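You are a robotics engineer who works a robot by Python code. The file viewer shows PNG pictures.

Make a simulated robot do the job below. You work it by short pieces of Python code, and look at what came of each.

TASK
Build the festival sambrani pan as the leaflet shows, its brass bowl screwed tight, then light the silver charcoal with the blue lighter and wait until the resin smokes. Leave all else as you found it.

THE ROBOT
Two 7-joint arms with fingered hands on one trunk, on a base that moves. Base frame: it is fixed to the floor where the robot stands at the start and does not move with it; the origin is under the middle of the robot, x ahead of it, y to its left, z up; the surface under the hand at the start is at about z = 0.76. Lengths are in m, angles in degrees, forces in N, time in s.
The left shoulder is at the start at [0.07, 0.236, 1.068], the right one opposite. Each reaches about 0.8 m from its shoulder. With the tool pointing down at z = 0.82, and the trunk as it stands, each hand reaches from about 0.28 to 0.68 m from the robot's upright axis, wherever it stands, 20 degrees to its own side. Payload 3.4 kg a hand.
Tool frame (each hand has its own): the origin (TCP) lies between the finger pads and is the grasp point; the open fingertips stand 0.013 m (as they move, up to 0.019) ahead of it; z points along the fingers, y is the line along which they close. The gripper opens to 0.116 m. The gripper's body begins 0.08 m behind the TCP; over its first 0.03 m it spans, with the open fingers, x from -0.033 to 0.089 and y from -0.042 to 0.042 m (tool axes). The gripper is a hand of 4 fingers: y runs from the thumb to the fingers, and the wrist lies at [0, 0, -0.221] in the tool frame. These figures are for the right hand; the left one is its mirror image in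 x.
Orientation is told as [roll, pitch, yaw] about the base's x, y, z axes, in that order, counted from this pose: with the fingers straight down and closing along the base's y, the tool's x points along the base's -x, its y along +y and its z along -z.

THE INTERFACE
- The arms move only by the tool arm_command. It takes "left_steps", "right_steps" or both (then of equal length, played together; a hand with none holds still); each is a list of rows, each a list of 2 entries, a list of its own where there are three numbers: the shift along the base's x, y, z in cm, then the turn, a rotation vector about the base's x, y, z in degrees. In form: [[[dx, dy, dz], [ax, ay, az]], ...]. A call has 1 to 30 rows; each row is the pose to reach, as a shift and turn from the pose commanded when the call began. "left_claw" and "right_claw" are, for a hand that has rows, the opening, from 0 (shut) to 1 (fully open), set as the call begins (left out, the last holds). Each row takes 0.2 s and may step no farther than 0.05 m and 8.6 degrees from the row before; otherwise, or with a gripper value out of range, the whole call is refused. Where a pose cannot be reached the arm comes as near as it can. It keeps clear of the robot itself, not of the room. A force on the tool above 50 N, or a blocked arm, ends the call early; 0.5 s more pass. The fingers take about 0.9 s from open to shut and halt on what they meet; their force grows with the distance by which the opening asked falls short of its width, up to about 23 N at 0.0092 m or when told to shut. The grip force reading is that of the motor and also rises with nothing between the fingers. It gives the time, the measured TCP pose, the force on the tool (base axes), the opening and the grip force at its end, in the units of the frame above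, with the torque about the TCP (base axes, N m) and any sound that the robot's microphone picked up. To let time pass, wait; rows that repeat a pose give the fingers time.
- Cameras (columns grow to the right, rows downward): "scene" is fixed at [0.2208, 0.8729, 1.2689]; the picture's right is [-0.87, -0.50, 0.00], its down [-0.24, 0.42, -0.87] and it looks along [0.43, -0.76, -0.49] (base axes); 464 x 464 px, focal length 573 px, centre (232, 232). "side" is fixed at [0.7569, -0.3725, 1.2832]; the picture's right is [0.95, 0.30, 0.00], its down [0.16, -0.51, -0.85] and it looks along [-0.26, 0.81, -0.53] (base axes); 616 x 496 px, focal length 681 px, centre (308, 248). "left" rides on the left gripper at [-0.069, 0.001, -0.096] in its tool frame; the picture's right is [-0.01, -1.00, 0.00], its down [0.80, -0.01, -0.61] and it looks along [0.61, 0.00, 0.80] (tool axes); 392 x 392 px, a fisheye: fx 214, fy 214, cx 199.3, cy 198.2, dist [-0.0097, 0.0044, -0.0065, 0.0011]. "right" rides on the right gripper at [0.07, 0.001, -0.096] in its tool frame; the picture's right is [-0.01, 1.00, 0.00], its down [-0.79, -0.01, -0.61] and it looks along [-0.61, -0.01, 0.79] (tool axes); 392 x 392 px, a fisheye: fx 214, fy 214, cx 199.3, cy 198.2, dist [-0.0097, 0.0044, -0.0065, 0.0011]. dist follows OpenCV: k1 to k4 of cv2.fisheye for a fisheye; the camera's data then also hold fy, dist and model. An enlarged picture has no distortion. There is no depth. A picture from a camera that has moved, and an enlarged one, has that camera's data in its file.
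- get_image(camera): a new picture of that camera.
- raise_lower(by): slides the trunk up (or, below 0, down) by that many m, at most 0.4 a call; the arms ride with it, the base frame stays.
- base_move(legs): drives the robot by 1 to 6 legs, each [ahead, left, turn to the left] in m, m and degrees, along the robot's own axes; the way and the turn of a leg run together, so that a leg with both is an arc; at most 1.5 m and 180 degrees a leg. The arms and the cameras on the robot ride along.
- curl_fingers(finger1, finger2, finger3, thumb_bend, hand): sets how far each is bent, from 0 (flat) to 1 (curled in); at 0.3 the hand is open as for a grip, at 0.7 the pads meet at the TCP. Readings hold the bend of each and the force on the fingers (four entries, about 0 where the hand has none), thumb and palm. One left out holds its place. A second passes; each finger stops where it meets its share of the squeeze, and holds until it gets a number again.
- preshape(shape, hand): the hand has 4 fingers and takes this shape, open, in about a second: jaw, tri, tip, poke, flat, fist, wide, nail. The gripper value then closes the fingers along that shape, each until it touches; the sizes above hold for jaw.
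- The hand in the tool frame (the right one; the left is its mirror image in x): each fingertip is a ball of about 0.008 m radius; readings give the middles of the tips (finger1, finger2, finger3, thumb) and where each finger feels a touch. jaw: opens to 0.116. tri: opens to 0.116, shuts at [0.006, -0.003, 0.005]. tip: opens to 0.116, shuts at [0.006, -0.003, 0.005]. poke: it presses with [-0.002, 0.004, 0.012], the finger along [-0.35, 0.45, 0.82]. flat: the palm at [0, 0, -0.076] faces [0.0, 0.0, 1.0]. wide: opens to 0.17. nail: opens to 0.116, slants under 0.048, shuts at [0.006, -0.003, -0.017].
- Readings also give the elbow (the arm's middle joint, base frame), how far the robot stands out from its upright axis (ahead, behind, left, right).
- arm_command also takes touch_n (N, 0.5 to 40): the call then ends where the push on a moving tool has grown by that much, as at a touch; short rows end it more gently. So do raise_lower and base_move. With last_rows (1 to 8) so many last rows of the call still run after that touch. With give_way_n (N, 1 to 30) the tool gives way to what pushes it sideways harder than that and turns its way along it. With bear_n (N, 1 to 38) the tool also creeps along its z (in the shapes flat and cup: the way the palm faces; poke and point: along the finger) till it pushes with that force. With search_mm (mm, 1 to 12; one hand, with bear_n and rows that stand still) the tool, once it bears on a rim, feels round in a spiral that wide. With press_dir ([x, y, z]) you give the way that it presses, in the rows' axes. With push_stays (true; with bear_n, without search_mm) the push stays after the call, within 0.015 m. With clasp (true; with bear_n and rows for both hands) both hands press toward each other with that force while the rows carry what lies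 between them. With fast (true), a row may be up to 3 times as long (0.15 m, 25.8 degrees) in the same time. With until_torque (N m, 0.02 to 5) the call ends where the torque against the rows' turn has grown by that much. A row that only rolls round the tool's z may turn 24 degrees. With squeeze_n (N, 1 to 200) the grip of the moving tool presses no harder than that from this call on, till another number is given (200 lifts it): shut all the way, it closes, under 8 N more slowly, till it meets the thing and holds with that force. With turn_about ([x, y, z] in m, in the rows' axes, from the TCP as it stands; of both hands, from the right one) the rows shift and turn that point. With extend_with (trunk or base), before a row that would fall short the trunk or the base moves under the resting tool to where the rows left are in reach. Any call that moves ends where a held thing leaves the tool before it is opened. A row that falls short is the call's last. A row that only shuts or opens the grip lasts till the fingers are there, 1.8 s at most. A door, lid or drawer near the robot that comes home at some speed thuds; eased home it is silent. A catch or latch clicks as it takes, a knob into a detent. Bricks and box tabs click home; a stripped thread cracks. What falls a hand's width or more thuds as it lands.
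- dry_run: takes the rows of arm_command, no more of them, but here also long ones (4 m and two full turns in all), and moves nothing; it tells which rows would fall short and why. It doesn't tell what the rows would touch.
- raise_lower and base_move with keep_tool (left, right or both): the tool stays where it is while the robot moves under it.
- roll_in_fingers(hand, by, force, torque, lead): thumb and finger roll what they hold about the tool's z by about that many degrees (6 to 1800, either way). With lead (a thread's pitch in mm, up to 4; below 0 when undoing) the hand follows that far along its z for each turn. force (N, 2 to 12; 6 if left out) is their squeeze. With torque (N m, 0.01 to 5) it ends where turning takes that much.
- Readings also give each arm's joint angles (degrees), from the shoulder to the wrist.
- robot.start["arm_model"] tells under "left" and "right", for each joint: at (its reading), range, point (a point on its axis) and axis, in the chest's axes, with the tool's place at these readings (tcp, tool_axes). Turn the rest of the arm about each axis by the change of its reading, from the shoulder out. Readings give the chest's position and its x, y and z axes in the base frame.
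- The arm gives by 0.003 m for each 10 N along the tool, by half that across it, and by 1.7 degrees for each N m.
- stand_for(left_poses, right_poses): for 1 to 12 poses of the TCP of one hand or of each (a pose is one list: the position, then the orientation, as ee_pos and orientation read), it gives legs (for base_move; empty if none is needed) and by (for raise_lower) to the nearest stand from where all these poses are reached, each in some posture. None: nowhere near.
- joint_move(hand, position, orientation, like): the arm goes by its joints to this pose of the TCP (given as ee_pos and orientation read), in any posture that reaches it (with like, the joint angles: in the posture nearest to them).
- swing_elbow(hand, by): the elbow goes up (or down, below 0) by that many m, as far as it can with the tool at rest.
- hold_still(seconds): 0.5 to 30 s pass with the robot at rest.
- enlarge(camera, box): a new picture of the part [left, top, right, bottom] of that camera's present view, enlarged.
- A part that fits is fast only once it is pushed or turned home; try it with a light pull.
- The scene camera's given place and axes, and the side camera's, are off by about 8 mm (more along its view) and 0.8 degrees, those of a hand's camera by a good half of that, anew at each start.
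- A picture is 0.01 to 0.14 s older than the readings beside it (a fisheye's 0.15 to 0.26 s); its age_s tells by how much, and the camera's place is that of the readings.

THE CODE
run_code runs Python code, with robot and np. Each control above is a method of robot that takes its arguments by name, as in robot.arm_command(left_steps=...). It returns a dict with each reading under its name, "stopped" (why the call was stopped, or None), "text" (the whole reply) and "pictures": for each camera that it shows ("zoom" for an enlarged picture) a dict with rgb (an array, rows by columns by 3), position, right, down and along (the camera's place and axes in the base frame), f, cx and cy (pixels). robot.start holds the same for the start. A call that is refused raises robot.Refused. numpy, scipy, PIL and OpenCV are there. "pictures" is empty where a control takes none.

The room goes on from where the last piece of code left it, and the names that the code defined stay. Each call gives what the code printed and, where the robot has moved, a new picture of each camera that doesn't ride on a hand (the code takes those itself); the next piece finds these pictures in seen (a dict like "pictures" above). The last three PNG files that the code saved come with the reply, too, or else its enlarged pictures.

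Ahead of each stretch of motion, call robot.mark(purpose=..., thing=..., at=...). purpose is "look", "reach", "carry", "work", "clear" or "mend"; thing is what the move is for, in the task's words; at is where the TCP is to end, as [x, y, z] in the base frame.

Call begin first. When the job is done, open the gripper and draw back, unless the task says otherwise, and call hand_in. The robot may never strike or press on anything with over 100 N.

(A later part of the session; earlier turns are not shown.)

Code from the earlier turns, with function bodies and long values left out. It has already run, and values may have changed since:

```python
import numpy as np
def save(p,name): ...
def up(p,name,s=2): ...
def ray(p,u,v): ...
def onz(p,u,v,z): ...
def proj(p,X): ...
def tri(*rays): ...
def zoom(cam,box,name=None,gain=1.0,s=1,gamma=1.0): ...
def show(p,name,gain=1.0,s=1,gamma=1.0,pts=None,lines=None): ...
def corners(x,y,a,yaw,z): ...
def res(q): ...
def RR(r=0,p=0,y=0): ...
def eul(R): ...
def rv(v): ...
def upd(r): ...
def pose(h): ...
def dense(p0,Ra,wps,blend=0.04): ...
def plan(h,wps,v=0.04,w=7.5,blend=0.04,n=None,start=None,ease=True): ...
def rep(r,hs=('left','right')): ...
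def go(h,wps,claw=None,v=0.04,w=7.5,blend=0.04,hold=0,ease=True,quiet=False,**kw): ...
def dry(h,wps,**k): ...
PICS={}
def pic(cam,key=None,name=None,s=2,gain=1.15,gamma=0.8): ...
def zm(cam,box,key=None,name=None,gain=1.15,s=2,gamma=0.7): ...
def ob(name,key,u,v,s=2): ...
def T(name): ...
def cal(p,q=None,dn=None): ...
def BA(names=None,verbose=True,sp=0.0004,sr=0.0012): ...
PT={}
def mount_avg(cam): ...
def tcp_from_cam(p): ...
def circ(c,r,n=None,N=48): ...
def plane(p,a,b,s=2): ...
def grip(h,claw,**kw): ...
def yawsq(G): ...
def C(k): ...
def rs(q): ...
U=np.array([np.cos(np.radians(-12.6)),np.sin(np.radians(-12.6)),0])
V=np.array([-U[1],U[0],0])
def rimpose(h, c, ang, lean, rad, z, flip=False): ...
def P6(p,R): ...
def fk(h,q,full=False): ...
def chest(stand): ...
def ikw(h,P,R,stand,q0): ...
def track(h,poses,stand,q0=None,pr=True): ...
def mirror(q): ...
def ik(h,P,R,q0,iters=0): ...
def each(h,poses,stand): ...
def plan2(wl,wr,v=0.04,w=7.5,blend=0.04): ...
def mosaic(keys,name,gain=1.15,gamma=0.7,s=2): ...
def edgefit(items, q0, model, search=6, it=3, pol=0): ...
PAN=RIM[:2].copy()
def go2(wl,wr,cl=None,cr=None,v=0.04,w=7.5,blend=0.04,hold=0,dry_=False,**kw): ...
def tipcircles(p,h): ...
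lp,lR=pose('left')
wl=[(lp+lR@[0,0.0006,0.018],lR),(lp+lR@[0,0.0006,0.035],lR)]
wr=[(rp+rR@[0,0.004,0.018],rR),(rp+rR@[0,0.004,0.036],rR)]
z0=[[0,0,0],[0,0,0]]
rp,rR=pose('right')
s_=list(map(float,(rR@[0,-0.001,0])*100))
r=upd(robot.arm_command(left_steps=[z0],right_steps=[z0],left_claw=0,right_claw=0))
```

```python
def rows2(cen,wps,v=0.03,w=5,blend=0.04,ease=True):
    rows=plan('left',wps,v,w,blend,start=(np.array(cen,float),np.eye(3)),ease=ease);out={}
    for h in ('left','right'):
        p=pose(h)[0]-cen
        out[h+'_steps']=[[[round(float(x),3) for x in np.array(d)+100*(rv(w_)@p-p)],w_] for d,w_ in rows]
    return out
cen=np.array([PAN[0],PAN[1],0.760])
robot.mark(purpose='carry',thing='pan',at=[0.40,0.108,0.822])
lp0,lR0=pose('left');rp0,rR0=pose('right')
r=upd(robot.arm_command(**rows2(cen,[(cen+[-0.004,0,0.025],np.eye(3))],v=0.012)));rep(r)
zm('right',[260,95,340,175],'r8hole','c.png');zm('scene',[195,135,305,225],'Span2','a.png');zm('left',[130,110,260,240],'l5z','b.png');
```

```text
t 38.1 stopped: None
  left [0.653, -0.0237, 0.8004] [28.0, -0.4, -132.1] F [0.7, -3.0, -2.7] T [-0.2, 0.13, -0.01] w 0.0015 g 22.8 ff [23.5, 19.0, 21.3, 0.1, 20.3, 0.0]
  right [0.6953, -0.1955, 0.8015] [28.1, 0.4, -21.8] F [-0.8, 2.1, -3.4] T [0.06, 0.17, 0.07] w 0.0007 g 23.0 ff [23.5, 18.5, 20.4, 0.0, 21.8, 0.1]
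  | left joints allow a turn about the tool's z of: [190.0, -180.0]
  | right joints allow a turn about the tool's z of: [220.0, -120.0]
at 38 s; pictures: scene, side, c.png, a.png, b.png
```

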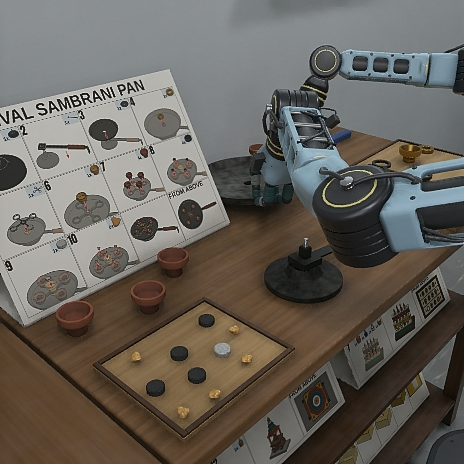

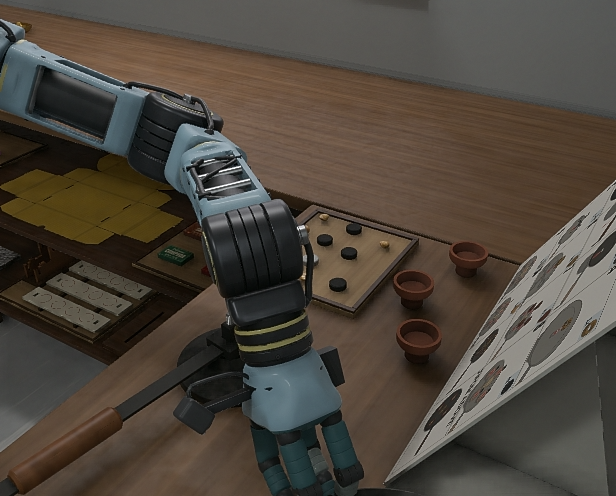

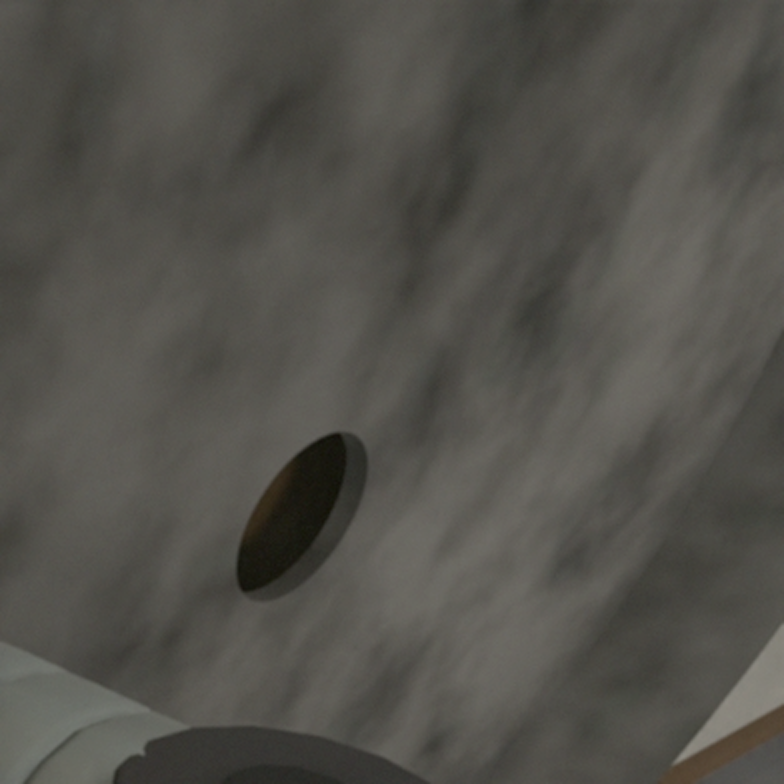

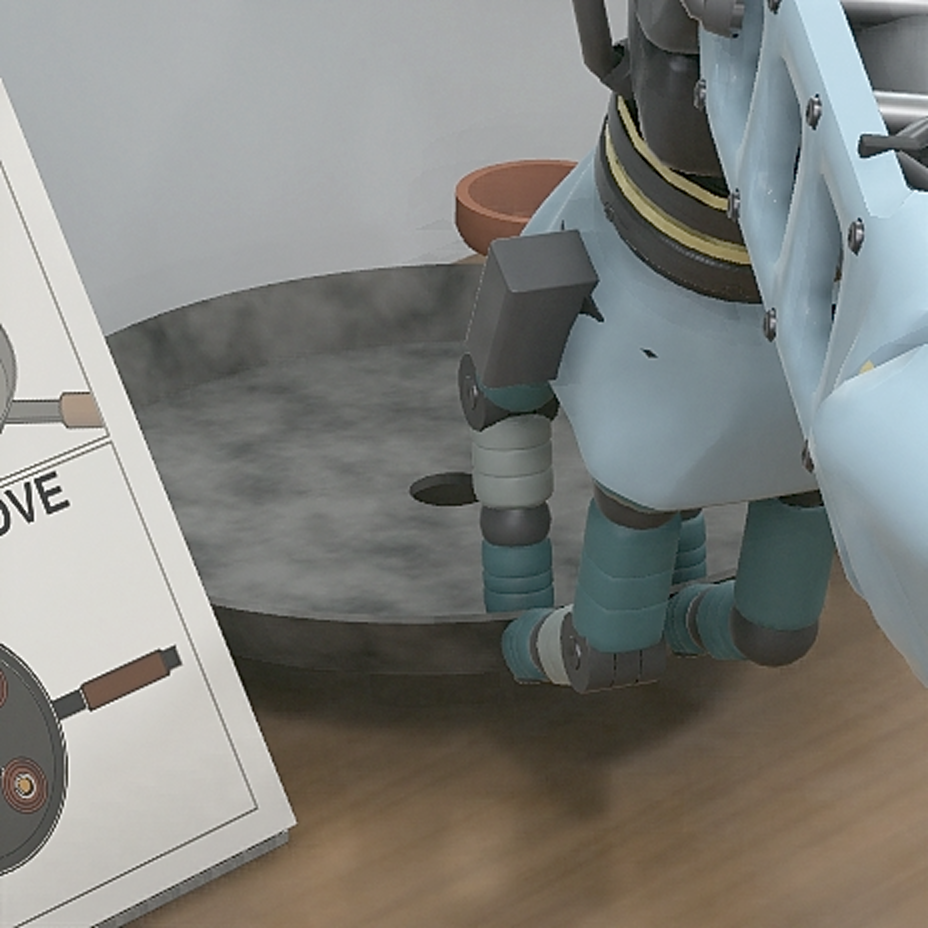

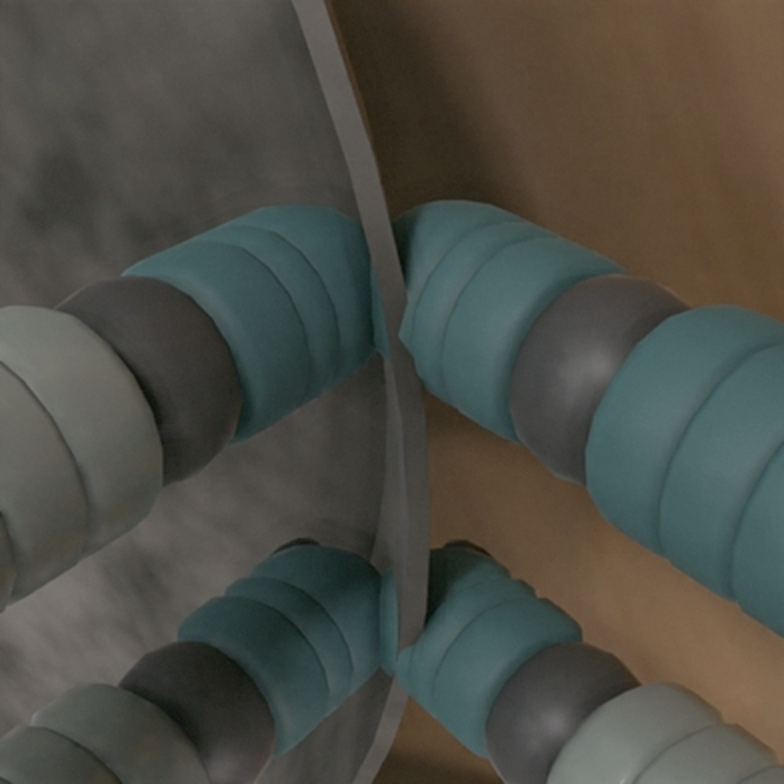

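```python
POST=PT['stud'][:2].copy()
cen1=cen+[-0.004,0,0.024]
wps=[(np.array([0.60,-0.075,0.862]),rv([0,0,-12])),(np.array([POST[0],POST[1],0.862]),rv([0,0,-42]))]
a=rows2(cen1,wps,v=0.022,w=3.5,blend=0.06);print(len(a['left_steps']))
d_=robot.dry_run(**a);print(d_['text'])
if 'fall short' not in d_['text']:
    r=upd(robot.arm_command(**a));rep(r)
    zm('right',[260,95,340,175],'r9hole','a.png');zm('left',[50,95,130,175],'l6hole','b.png');zm('side',[120,230,340,400],'Dpan','c.png',s=1.5)
```

```text
20
every row is in reach
left fingertips at the last pose, as now bent (base frame): [[0.472, 0.251, 0.88], [0.51, 0.255, 0.88], [0.508, 0.267, 0.874], [0.471, 0.263, 0.875]]
right fingertips at the last pose, as now bent (base frame): [[0.405, 0.125, 0.88], [0.421, 0.091, 0.881], [0.411, 0.086, 0.874], [0.395, 0.12, 0.876]]
t 42.7 stopped: None
  left [0.4896, 0.2615, 0.8808] [28.4, -0.4, -174.0] F [-0.9, -2.8, -2.4] T [-0.07, 0.24, 0.06] w 0.0015 g 23.1 ff [25.2, 19.2, 21.7, 0.0, 22.0, 0.0]
  right [0.4064, 0.1071, 0.8799] [27.7, 0.3, -64.1] F [0.9, 3.2, -3.8] T [0.22, 0.05, 0.0] w 0.0006 g 22.6 ff [23.8, 18.7, 22.5, 0.0, 19.8, 0.0]
  | left joints allow a turn about the tool's z of: [120.0, -220.0]
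  | right joints allow a turn about the tool's z of: [100.0, -260.0]
at 43 s; pictures: scene, side, a.png, b.png, c.png
```

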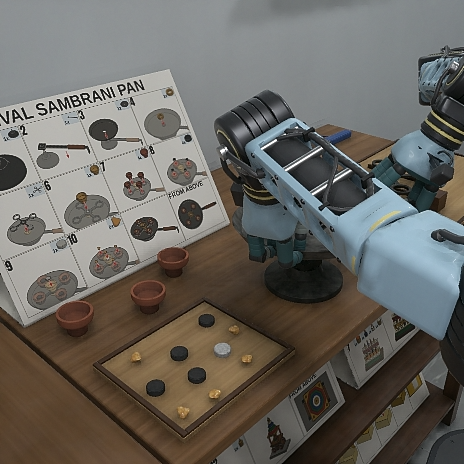

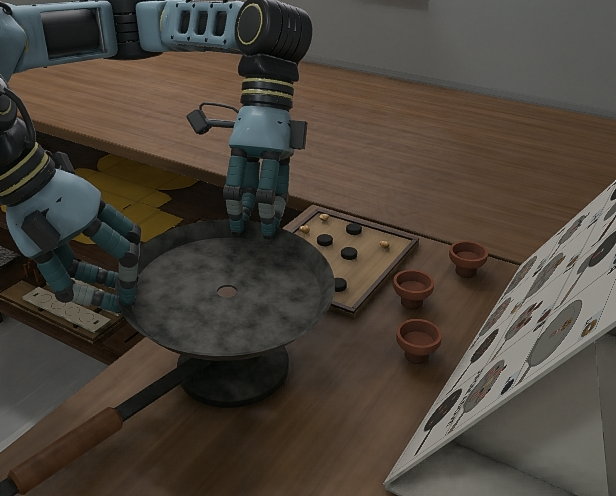

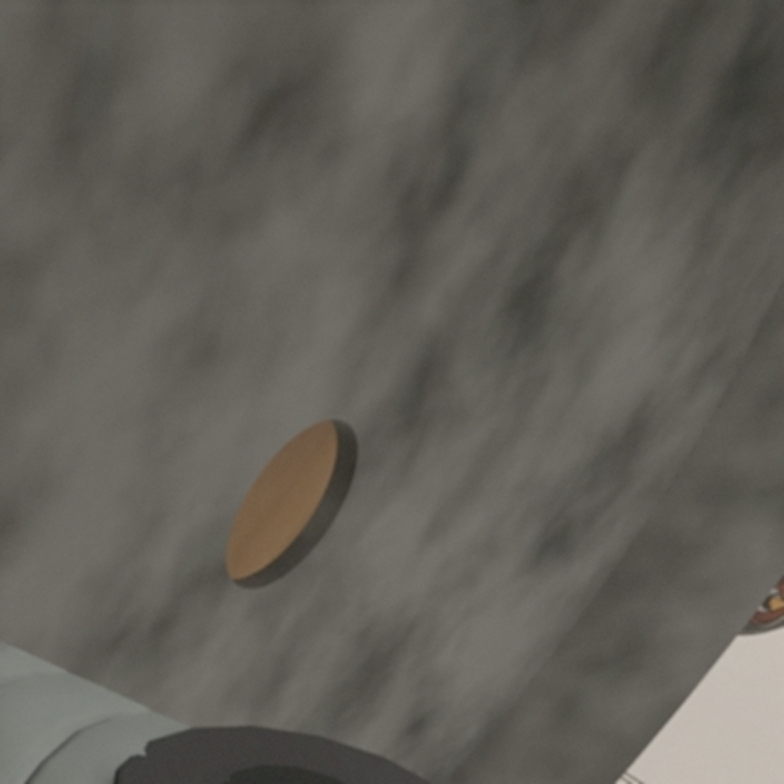

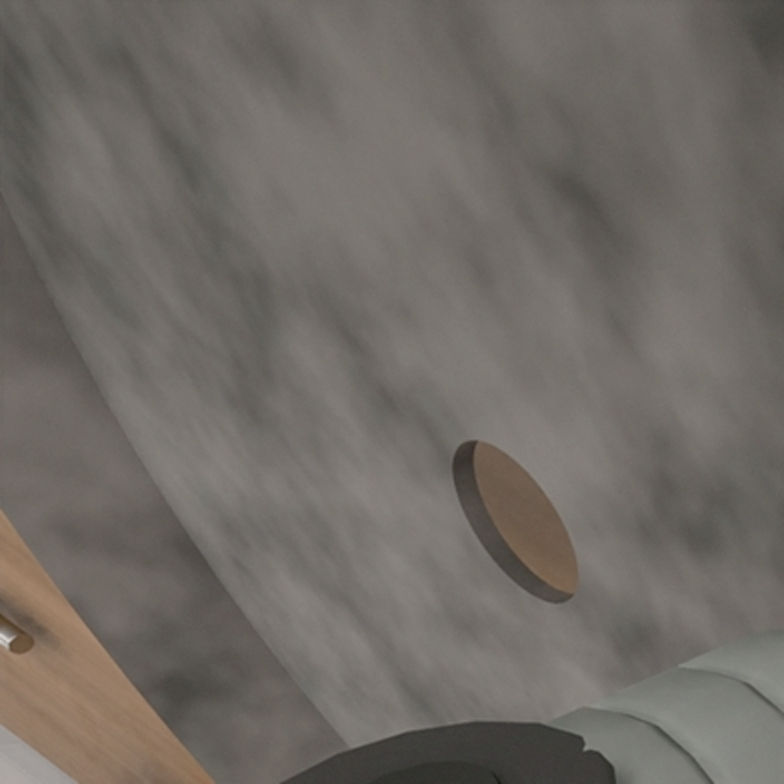

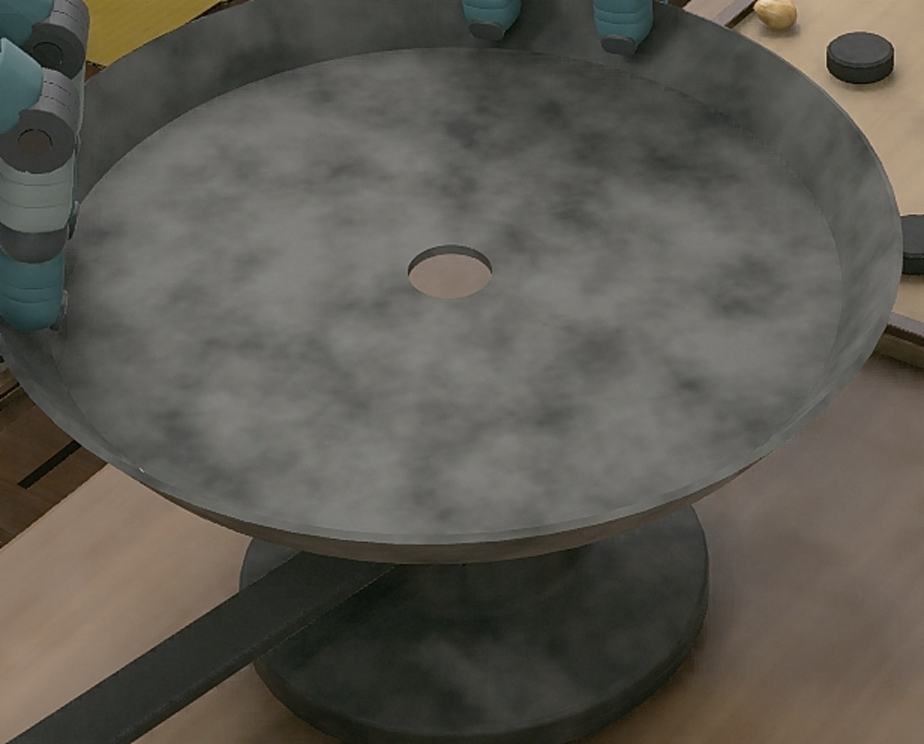

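```python
Hc,e=tri(ray(C('r9hole'),146,252),ray(C('l6hole'),258,260.5),ray(C('Dpan'),300,272/1.5));print(Hc,e,POST)
print(tri(ray(C('r9hole'),146,252),ray(C('l6hole'),258,260.5)))
zm('side',[110,210,350,370],'Dpan2')
def pm(q):
    n=np.array([q[3],q[4],1]);n/=np.linalg.norm(n)
    return [circ(q[:3]+n*0.0158,0.1127,n,N=90),circ(q[:3],0.0104,n,N=24)]
q,n,e=edgefit([('Dpan2',None),('r9hole',None),('l6hole',None)],[*Hc,0.02,0.0],pm,search=10,it=5);print(q,n,e,np.degrees(q[3:]))
show(C('Dpan2'),'a.png',1.2,1.5,0.7,lines=pm(q))
```

```text
[0.499  0.1568 0.8623] [0.0007, 0.0006, 0.0006] [0.5022 0.1514]
(array([0.4984, 0.1573, 0.8631]), [0.0003, 0.0003])
[ 0.4994  0.156   0.8627  0.0658 -0.0274] 127 0.46788813623763753 [ 3.7699 -1.5695]
at 43 s; pictures: a.png
```

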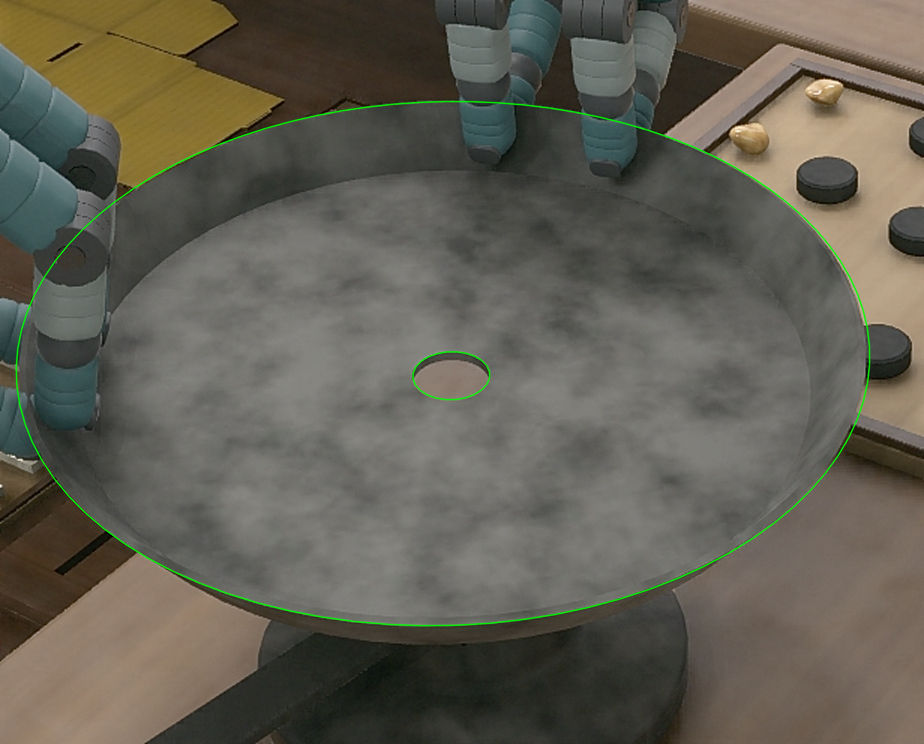

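```python
Hc=q[:3].copy();Rl=rv(np.degrees([q[4],-q[3],0]))
a=rows2(Hc,[(np.array([POST[0],POST[1],0.848]),Rl),(np.array([POST[0],POST[1],0.830]),Rl)],v=0.008,w=2,blend=0.005)
r=upd(robot.arm_command(**a,touch_n=3));rep(r)
zm('right',[260,95,340,175],'r10hole','a.png');zm('left',[50,95,130,175],'l7hole','b.png');zm('side',[190,290,270,355],'Dhole','c.png',s=1.5);zm('side',[110,230,350,390],'Dpan3');
```

```text
t 45.0 stopped: None
  left [0.491, 0.2595, 0.8448] [30.2, 2.9, -173.7] F [-1.4, -4.4, -2.6] T [-0.12, 0.28, 0.08] w 0.0017 g 23.2 ff [25.6, 18.9, 22.0, 0.0, 21.4, 0.0]
  right [0.4089, 0.1036, 0.8428] [30.4, -2.7, -64.0] F [1.4, 3.8, -3.1] T [0.19, 0.08, 0.0] w 0.0006 g 23.1 ff [23.2, 19.0, 22.4, 0.0, 19.0, 0.1]
  | left joints allow a turn about the tool's z of: [110.0, -230.0]
  | right joints allow a turn about the tool's z of: [110.0, -270.0]
at 45 s; pictures: scene, side, a.png, b.png, c.png
```

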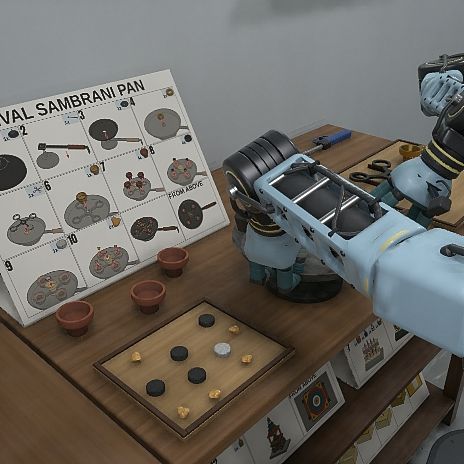

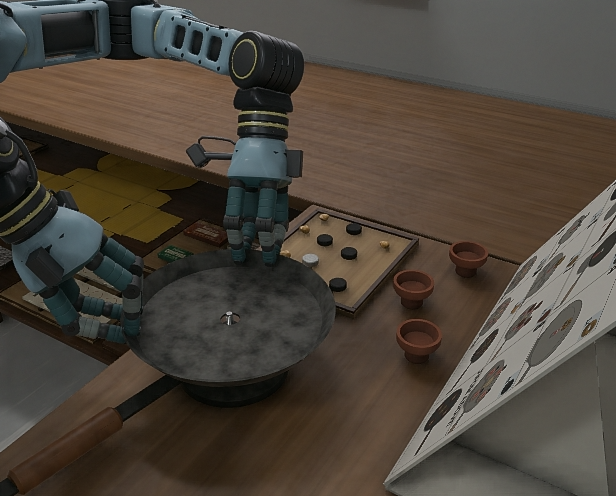

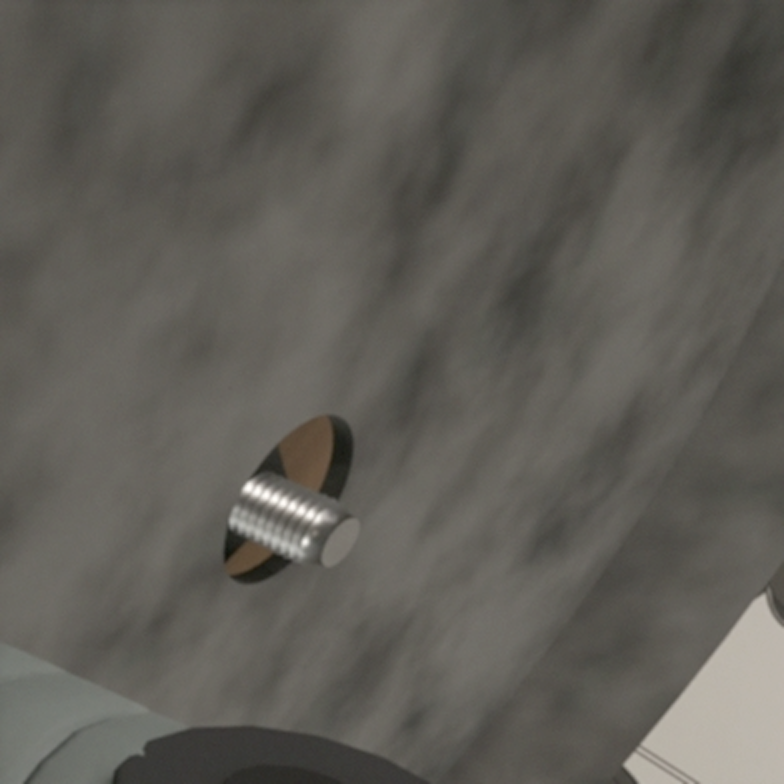

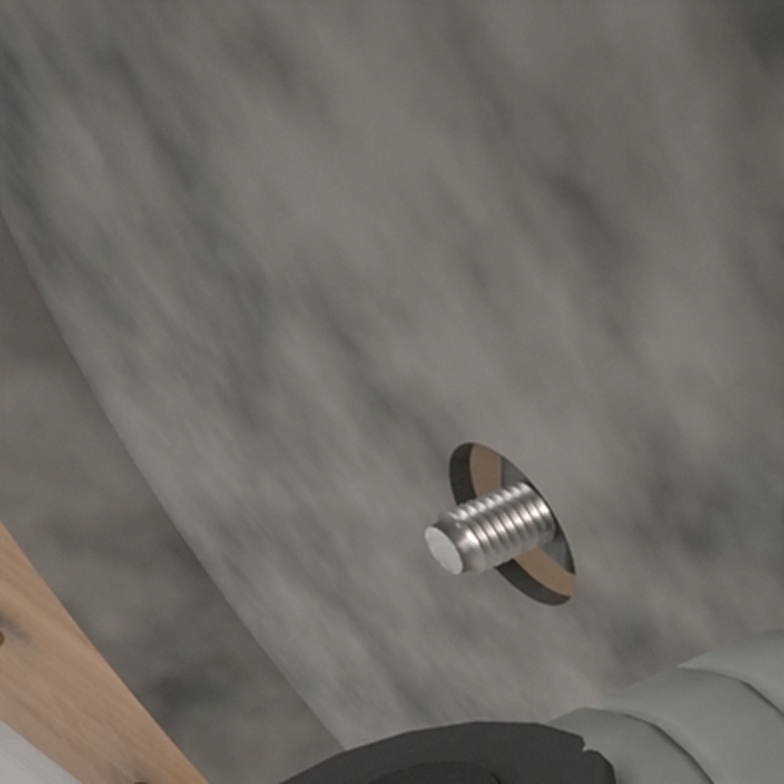

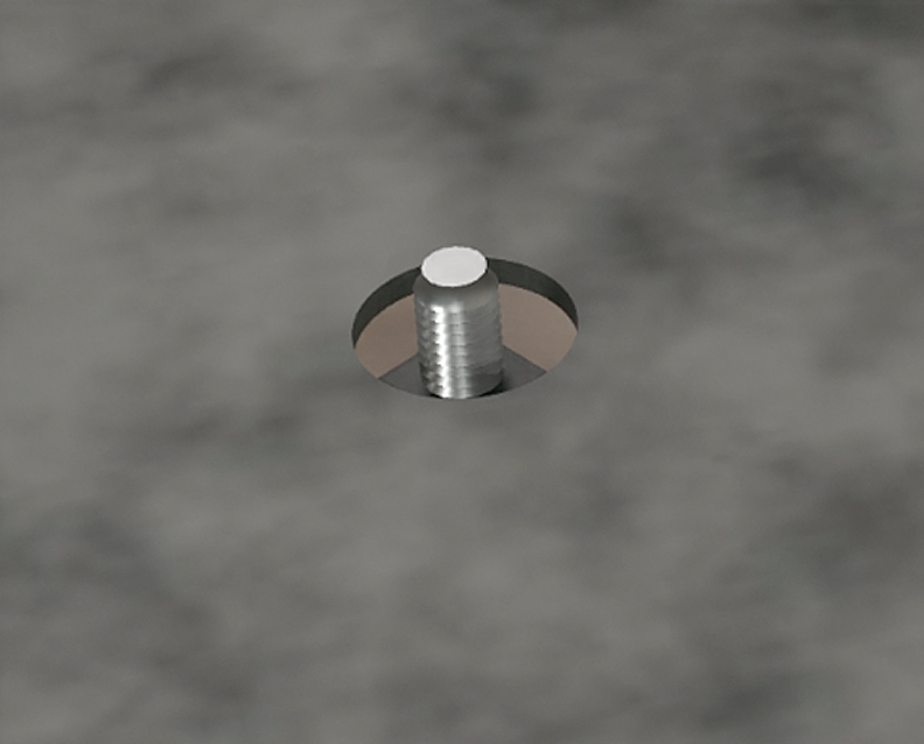

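```python
Hc,e=tri(ray(C('r10hole'),288/2,499/2),ray(C('l7hole'),513/2,523/2),ray(C('Dhole'),465/1.5,328.5/1.5))
St,e2=tri(ray(C('r10hole'),340/2,542/2),ray(C('l7hole'),445/2,549/2),ray(C('Dhole'),454/1.5,266/1.5));print(Hc,e,St,e2)
ob('stud','r10hole',340,542);ob('stud','l7hole',445,549)
dxy=(St-Hc)[:2];print(dxy)
if np.linalg.norm(dxy)<0.003:
    a=rows2(Hc,[(Hc+[dxy[0],dxy[1],-0.003],np.eye(3)),(Hc+[dxy[0],dxy[1],-0.025],np.eye(3))],v=0.005,w=2,blend=0.002)
    r=upd(robot.arm_command(**a,touch_n=3));rep(r)
    zm('right',[260,95,340,175],None,'a.png');zm('side',[190,290,270,355],'Dhole2','c.png',s=1.5)
```

```text
[0.5022 0.1519 0.8298] [0.0005, 0.0007, 0.0004] [0.5025 0.1502 0.8383] [0.0004, 0.0005, 0.0002]
[ 0.0003 -0.0017]
t 47.1 stopped: stopped in row 7 (right hand): the force on the tool changed by as much as was asked; the commanded pose now lies on the row's line, as far along as the tool got
  left [0.4911, 0.2565, 0.8231] [30.2, 3.0, -173.7] F [-0.2, -3.1, -1.2] T [-0.12, 0.26, 0.11] w 0.0016 g 22.7 ff [25.1, 19.7, 22.7, 0.0, 20.9, 0.0]
  right [0.4078, 0.1015, 0.822] [30.5, -2.7, -64.2] F [0.8, 2.7, -1.9] T [0.1, 0.05, 0.03] w 0.0006 g 23.3 ff [22.2, 20.4, 22.0, 0.1, 19.4, 0.0]
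  | left joints allow a turn about the tool's z of: [110.0, -230.0]
  | right joints allow a turn about the tool's z of: [130.0, -280.0]
  | stopped in row 7 (right hand): the force on the tool changed by as much as was asked; the commanded pose now lies on the row's line, as far along as the tool got
at 47 s; pictures: scene, side, a.png, c.png
```

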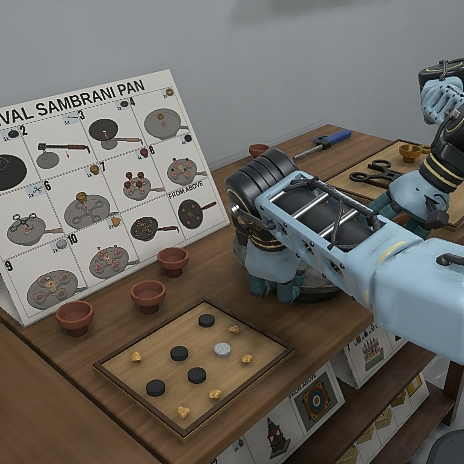

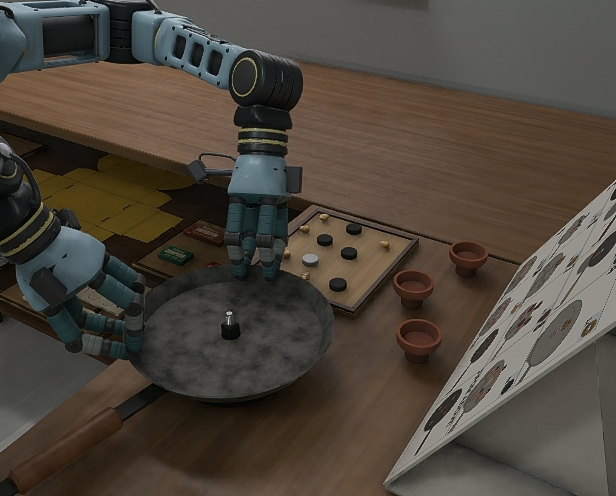

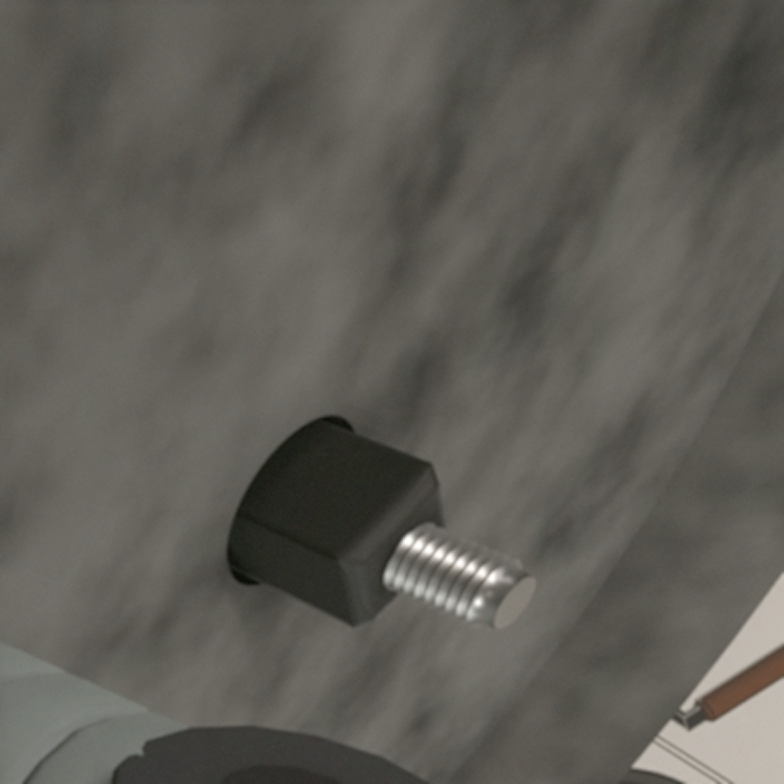

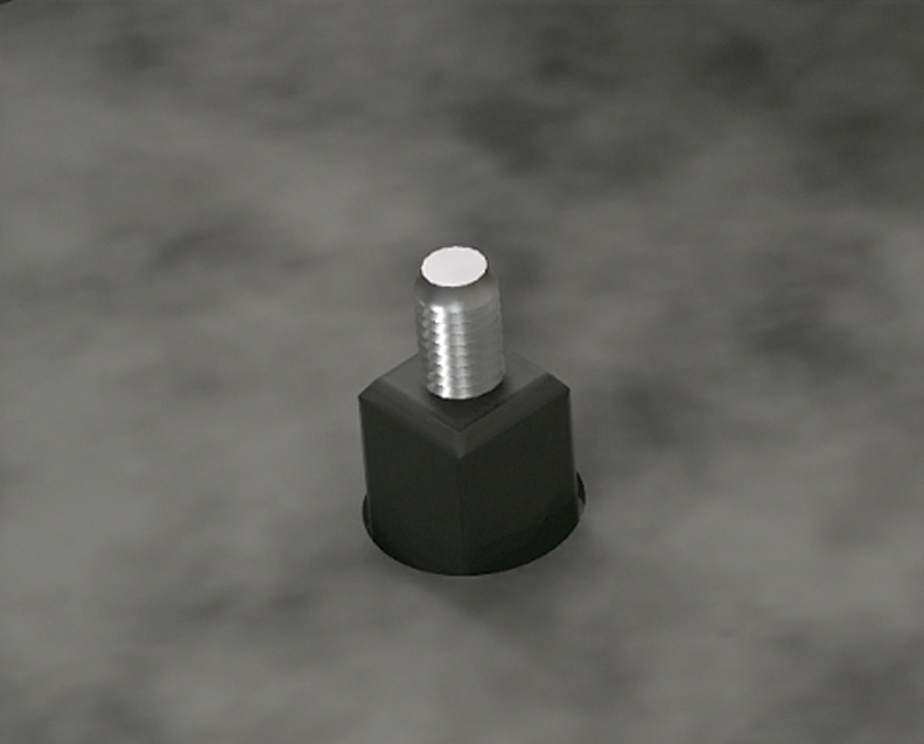

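```python
BA(sp=0.0008,sr=0.0017)
print('stud',PT['stud'],'ring',PT['ring'])
q,n,e=edgefit([('r1bowl',None),('r2bowl',None),('r1grip',None)],[*PT['ring'],0.018,0.0105],lambda q:[circ(q[:3],q[3],N=40),circ(q[:3],q[4],N=30)],search=5,it=4);print(q,n,e);RING=q
B0=tri(ray(C('r1bowl'),557/2,546/2),ray(C('r2bowl'),473/2,701/2));print(B0)
q,n,e=edgefit([('r1bowl',None),('r2bowl',None),('r1grip',None)],[*B0[0],0.024,0.021],lambda q:[circ(q[:3],q[3],N=40),circ(q[:3],q[4],N=30)],search=4,it=4);print(q,n,e);BOWL=q
print('ring uv',RING[:3]@U,RING[:3]@V,'tray edge v',PT['t2fr']@V, 'inner',onz(C('r2bowl'),330/2,325/2,0.771)@V,onz(C('r2bowl'),330/2,291/2,0.771)@V)
L=[circ(RING[:3],RING[3]),circ(RING[:3],RING[4]),circ([RING[0],RING[1],0.767],RING[3]),circ(BOWL[:3],BOWL[3]),circ(BOWL[:3],BOWL[4])]
show(C('r1bowl'),'a.png',1.2,2,0.7,lines=L);show(C('r2bowl'),'b.png',1.2,2,0.7,lines=L)
zm('scene',[385,130,445,180],'Sbowl','c.png');
```

```text
cost 36.098590720186394 344
scene [-0.8 -7.   6.7] [-0.05  0.16  0.28]
side [-0.  -1.8  4.5] [-0.22 -0.05 -0.04]
left [1.4 0.5 8.1] [0.   0.42 0.3 ]
right [1.5 1.3 3.4] [-0.11  0.23 -0.39]
pose dev max [0.0006 0.0013 0.0007 0.0015 0.0012 0.0008]
stud [0.5021 0.1506 0.8381] ring [ 0.4618 -0.5005  0.7766]
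[ 0.4587 -0.4973  0.7825  0.0174  0.0104] 199 0.41308481850658635
(array([ 0.4806, -0.4212,  0.7982]), [0.0004, 0.0004])
[ 0.4793 -0.4194  0.7997  0.0231  0.0232] 148 0.368932570098609
ring uv 0.5561773323776767 -0.385267385873079 tray edge v -0.416089252408324 inner -0.40942910810248795 -0.4156060734634773
at 47 s; pictures: a.png, b.png, c.png
```

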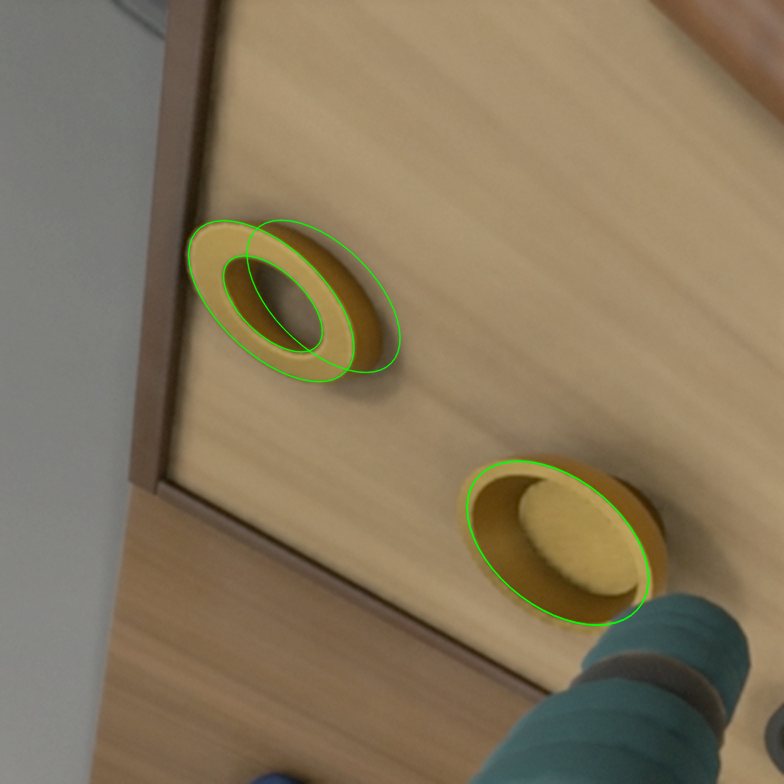

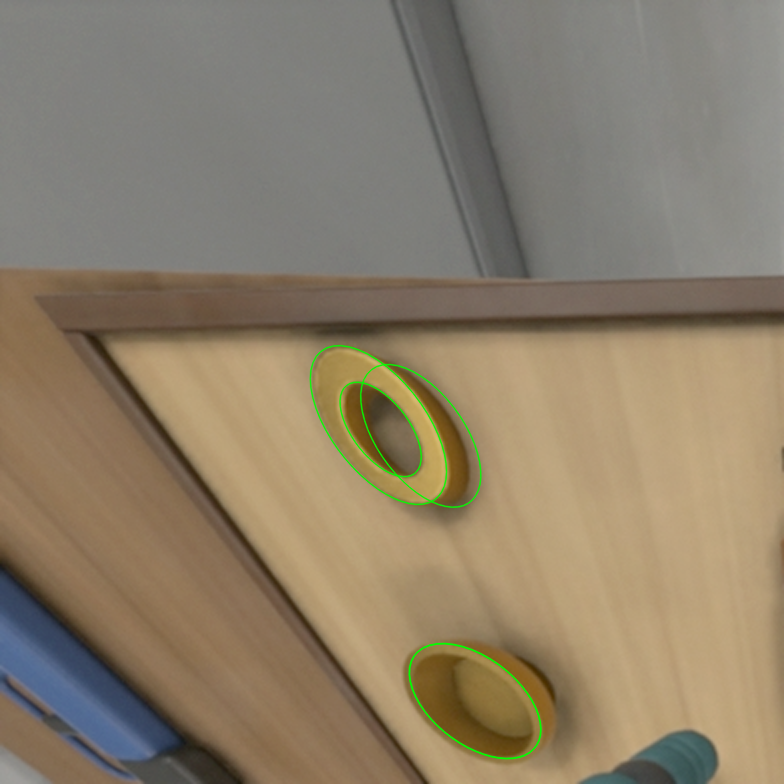

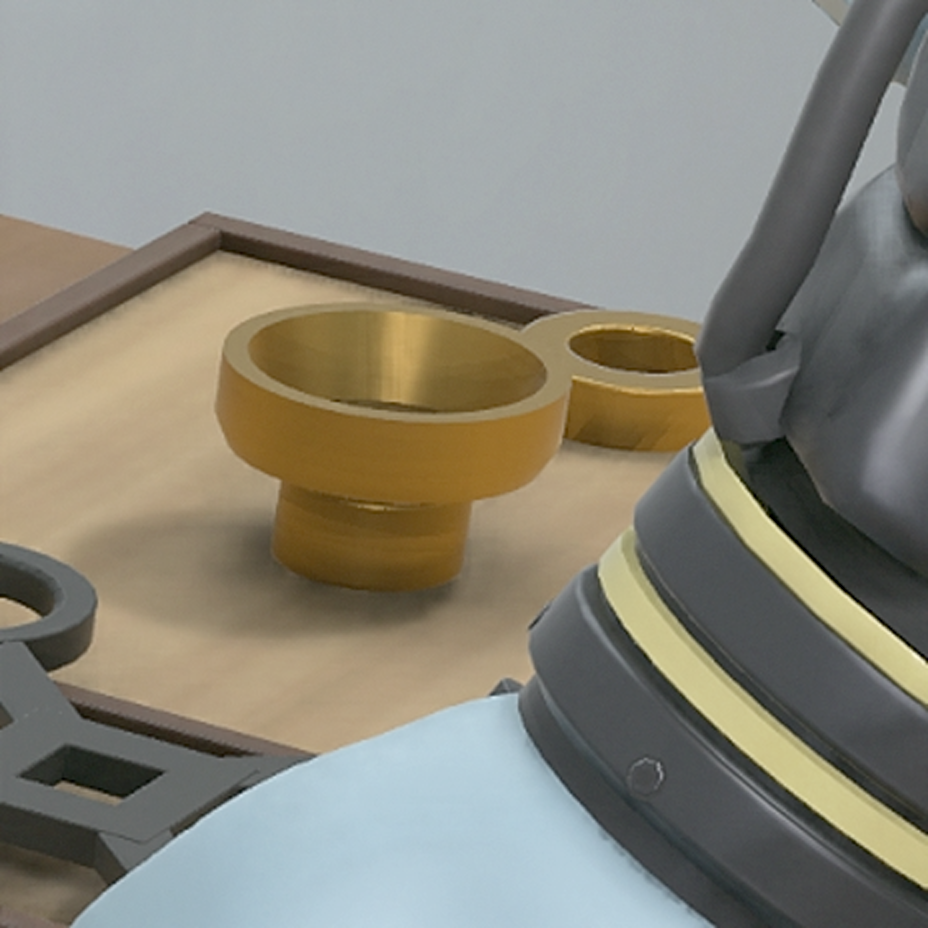

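```python
lp,lR=pose('left');rp,rR=pose('right')
robot.mark(purpose='clear',thing='pan',at=list(map(float,rp+[0,0,0.05])))
r=upd(robot.arm_command(left_steps=[z0],right_steps=[z0],left_claw=0.14,right_claw=0.14));rep(r)
RINGP=np.array([0.4618,-0.5005,0.7765])
wl=[(lp-lR[:,2]*0.035+[0,0,0.02],lR),(np.array([0.58,0.32,0.90]),RR(10,0,-175)),(np.array([0.665,0.335,0.885]),RR(0,0,180))]
wr=[(rp-rR[:,2]*0.035+[0,0,0.02],rR),(np.array([0.40,-0.05,0.90]),RR(15,0,-70)),(np.array([0.462,-0.495,0.85]),RR(0,0,-102.6))]
d_=go2(wl,wr,dry_=True,blend=0.05)
if 'fall short' not in d_['text']:
    robot.mark(purpose='reach',thing='brass ring',at=[0.462,-0.50,0.78])
    go2(wl,wr,blend=0.05)
    r=upd(robot.preshape(shape='tip',hand='right'));rep(r,('right',));print(r['right_fingertips'],r['right_bend'],r['right_joint angles'],r['left_joint angles'])
    pic('right','r11','a.png');pic('left','l8','b.png')
```

```text
t 49.0 stopped: None
  left [0.4927, 0.2555, 0.8234] [29.9, 3.4, -173.8] F [0.1, 0.2, -0.7] T [0.0, 0.02, 0.01] w 0.0171 g 0.1 ff [0.0, 0.0, 0.1, 0.0, 0.0, 0.1]
  right [0.409, 0.0987, 0.8228] [30.6, -3.2, -64.1] F [0.8, 1.3, 0.5] T [0.0, -0.03, 0.0] w 0.016 g 0.1 ff [0.0, 0.0, 0.0, 0.0, 0.1, 0.1]
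  | left joints allow a turn about the tool's z of: [110.0, -230.0]
  | right joints allow a turn about the tool's z of: [130.0, -280.0]
18 every row is in reach
left fingertips at the last pose, as now bent (base frame): [[0.645, 0.319, 0.881], [0.683, 0.319, 0.88], [0.683, 0.351, 0.881], [0.645, 0.351, 0.881]]
right fingertips at the last pose, as now bent (base frame): [[0.481, -0.48, 0.846], [0.473, -0.517, 0.845], [0.441, -0.51, 0.846], [0.449, -0.473, 0.845]]
t 53.8 stopped: None
  left [0.6653, 0.3346, 0.8849] [0.1, -0.1, 179.8] F [-0.6, 1.1, 0.8] T [-0.02, 0.02, 0.03] w 0.0172 g 0.1 ff [0.1, 0.0, 0.0, 0.0, 0.0, 0.0]
  right [0.4607, -0.4947, 0.8512] [0.1, 0.4, -102.6] F [-0.3, -1.3, -0.5] T [0.03, -0.01, 0.01] w 0.0159 g 0.1 ff [0.0, 0.0, 0.0, 0.0, 0.0, 0.1]
  | left joints allow a turn about the tool's z of: [90.0, -260.0]
  | right joints allow a turn about the tool's z of: [150.0, -190.0]
t 54.7 stopped: None
  right [0.4606, -0.4946, 0.8513] [0.1, 0.4, -102.6] F [-0.9, 0.7, -0.8] T [0.02, 0.04, 0.0] w 0.1151 g 0.0 ff [0.0, 0.0, 0.0, 0.0, 0.0, 0.1]
[[0.0194, 0.0637, 0.0052], [-0.0187, 0.0638, 0.0045], [-0.0188, -0.0636, 0.0056], [0.0194, -0.0655, 0.005]] [0.31, 0.31, 0.32, 0.3] [63.4, 91.1, -62.2, 99.1, 91.0, -90.8, 20.7] [81.3, 35.2, -60.4, 52.2, 69.0, -104.3, -77.6]
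at 55 s; pictures: scene, side, a.png, b.png
```

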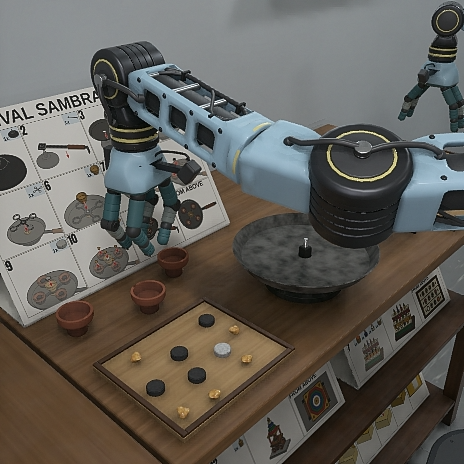

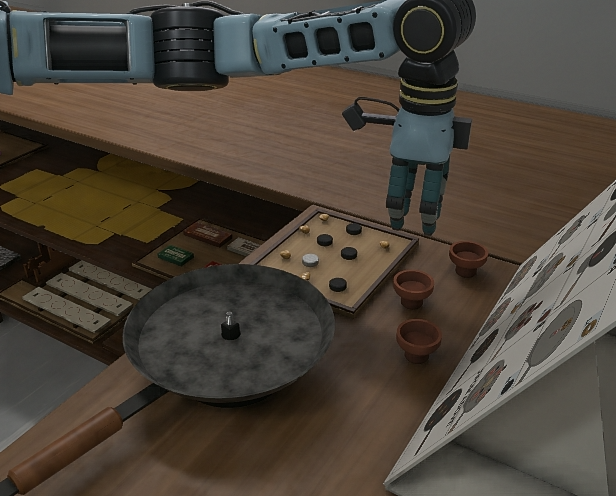

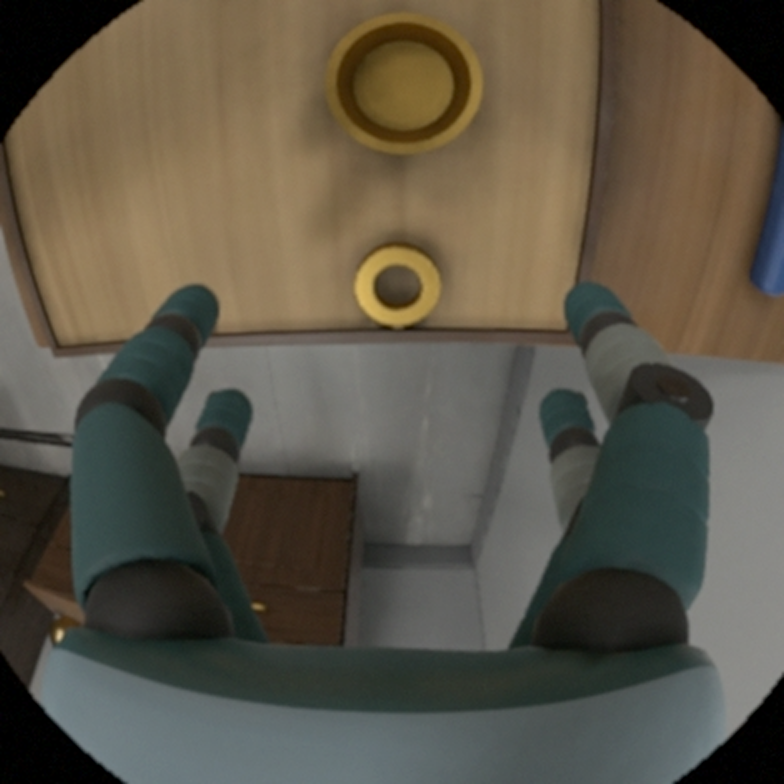

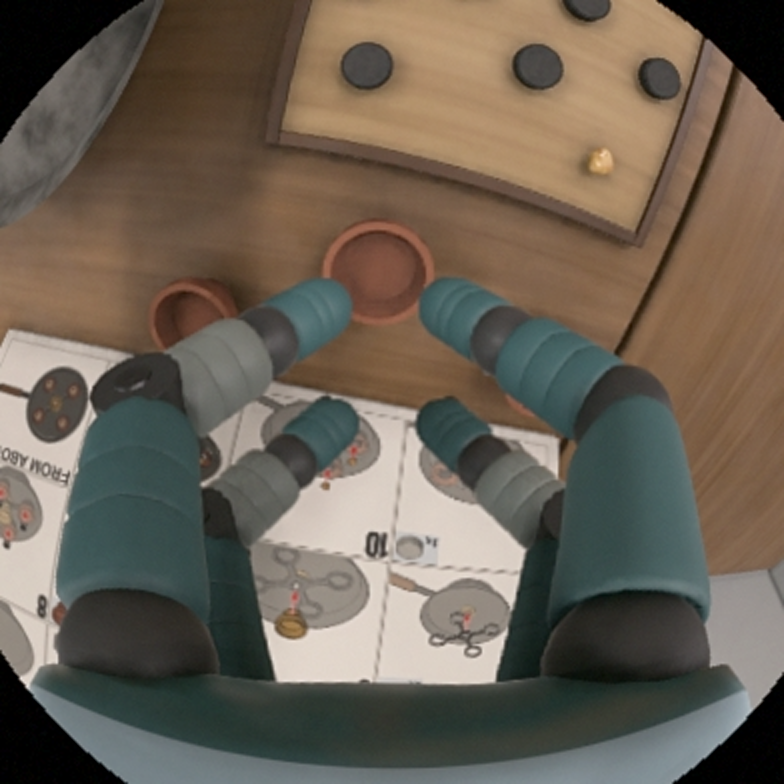

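```python
zm('right',[165,110,235,180],'r11ring');zm('right',[155,0,250,85],'r11bowl');zm('left',[125,10,345,130],'l8tray')
r=go('right',[((0.461,-0.505,0.812),RR(0,0,-102.6))],claw=0.48,v=0.02,hold=1);print(r['right_fingertips'],r['right_bend'])
pic('right','r12','a.png');zm('right',[130,110,270,250],'r12ring','b.png');show(PICS['l8tray'],'c.png',1.15,2,0.7)
```

```text
t 56.4 stopped: None
  right [0.4618, -0.5056, 0.8105] [-0.2, -0.3, -102.6] F [-0.5, -0.5, -0.2] T [0.03, 0.0, 0.0] w 0.0536 g 0.1 ff [0.1, 0.0, 0.1, 0.1, 0.0, 0.1]
  | right joints allow a turn about the tool's z of: [150.0, -190.0]
[[0.019, 0.0353, 0.0051], [-0.019, 0.0342, 0.0052], [-0.0188, -0.0349, 0.0044], [0.0194, -0.0349, 0.0048]] [0.52, 0.52, 0.52, 0.51]
at 56 s; pictures: scene, side, a.png, b.png, c.png
```

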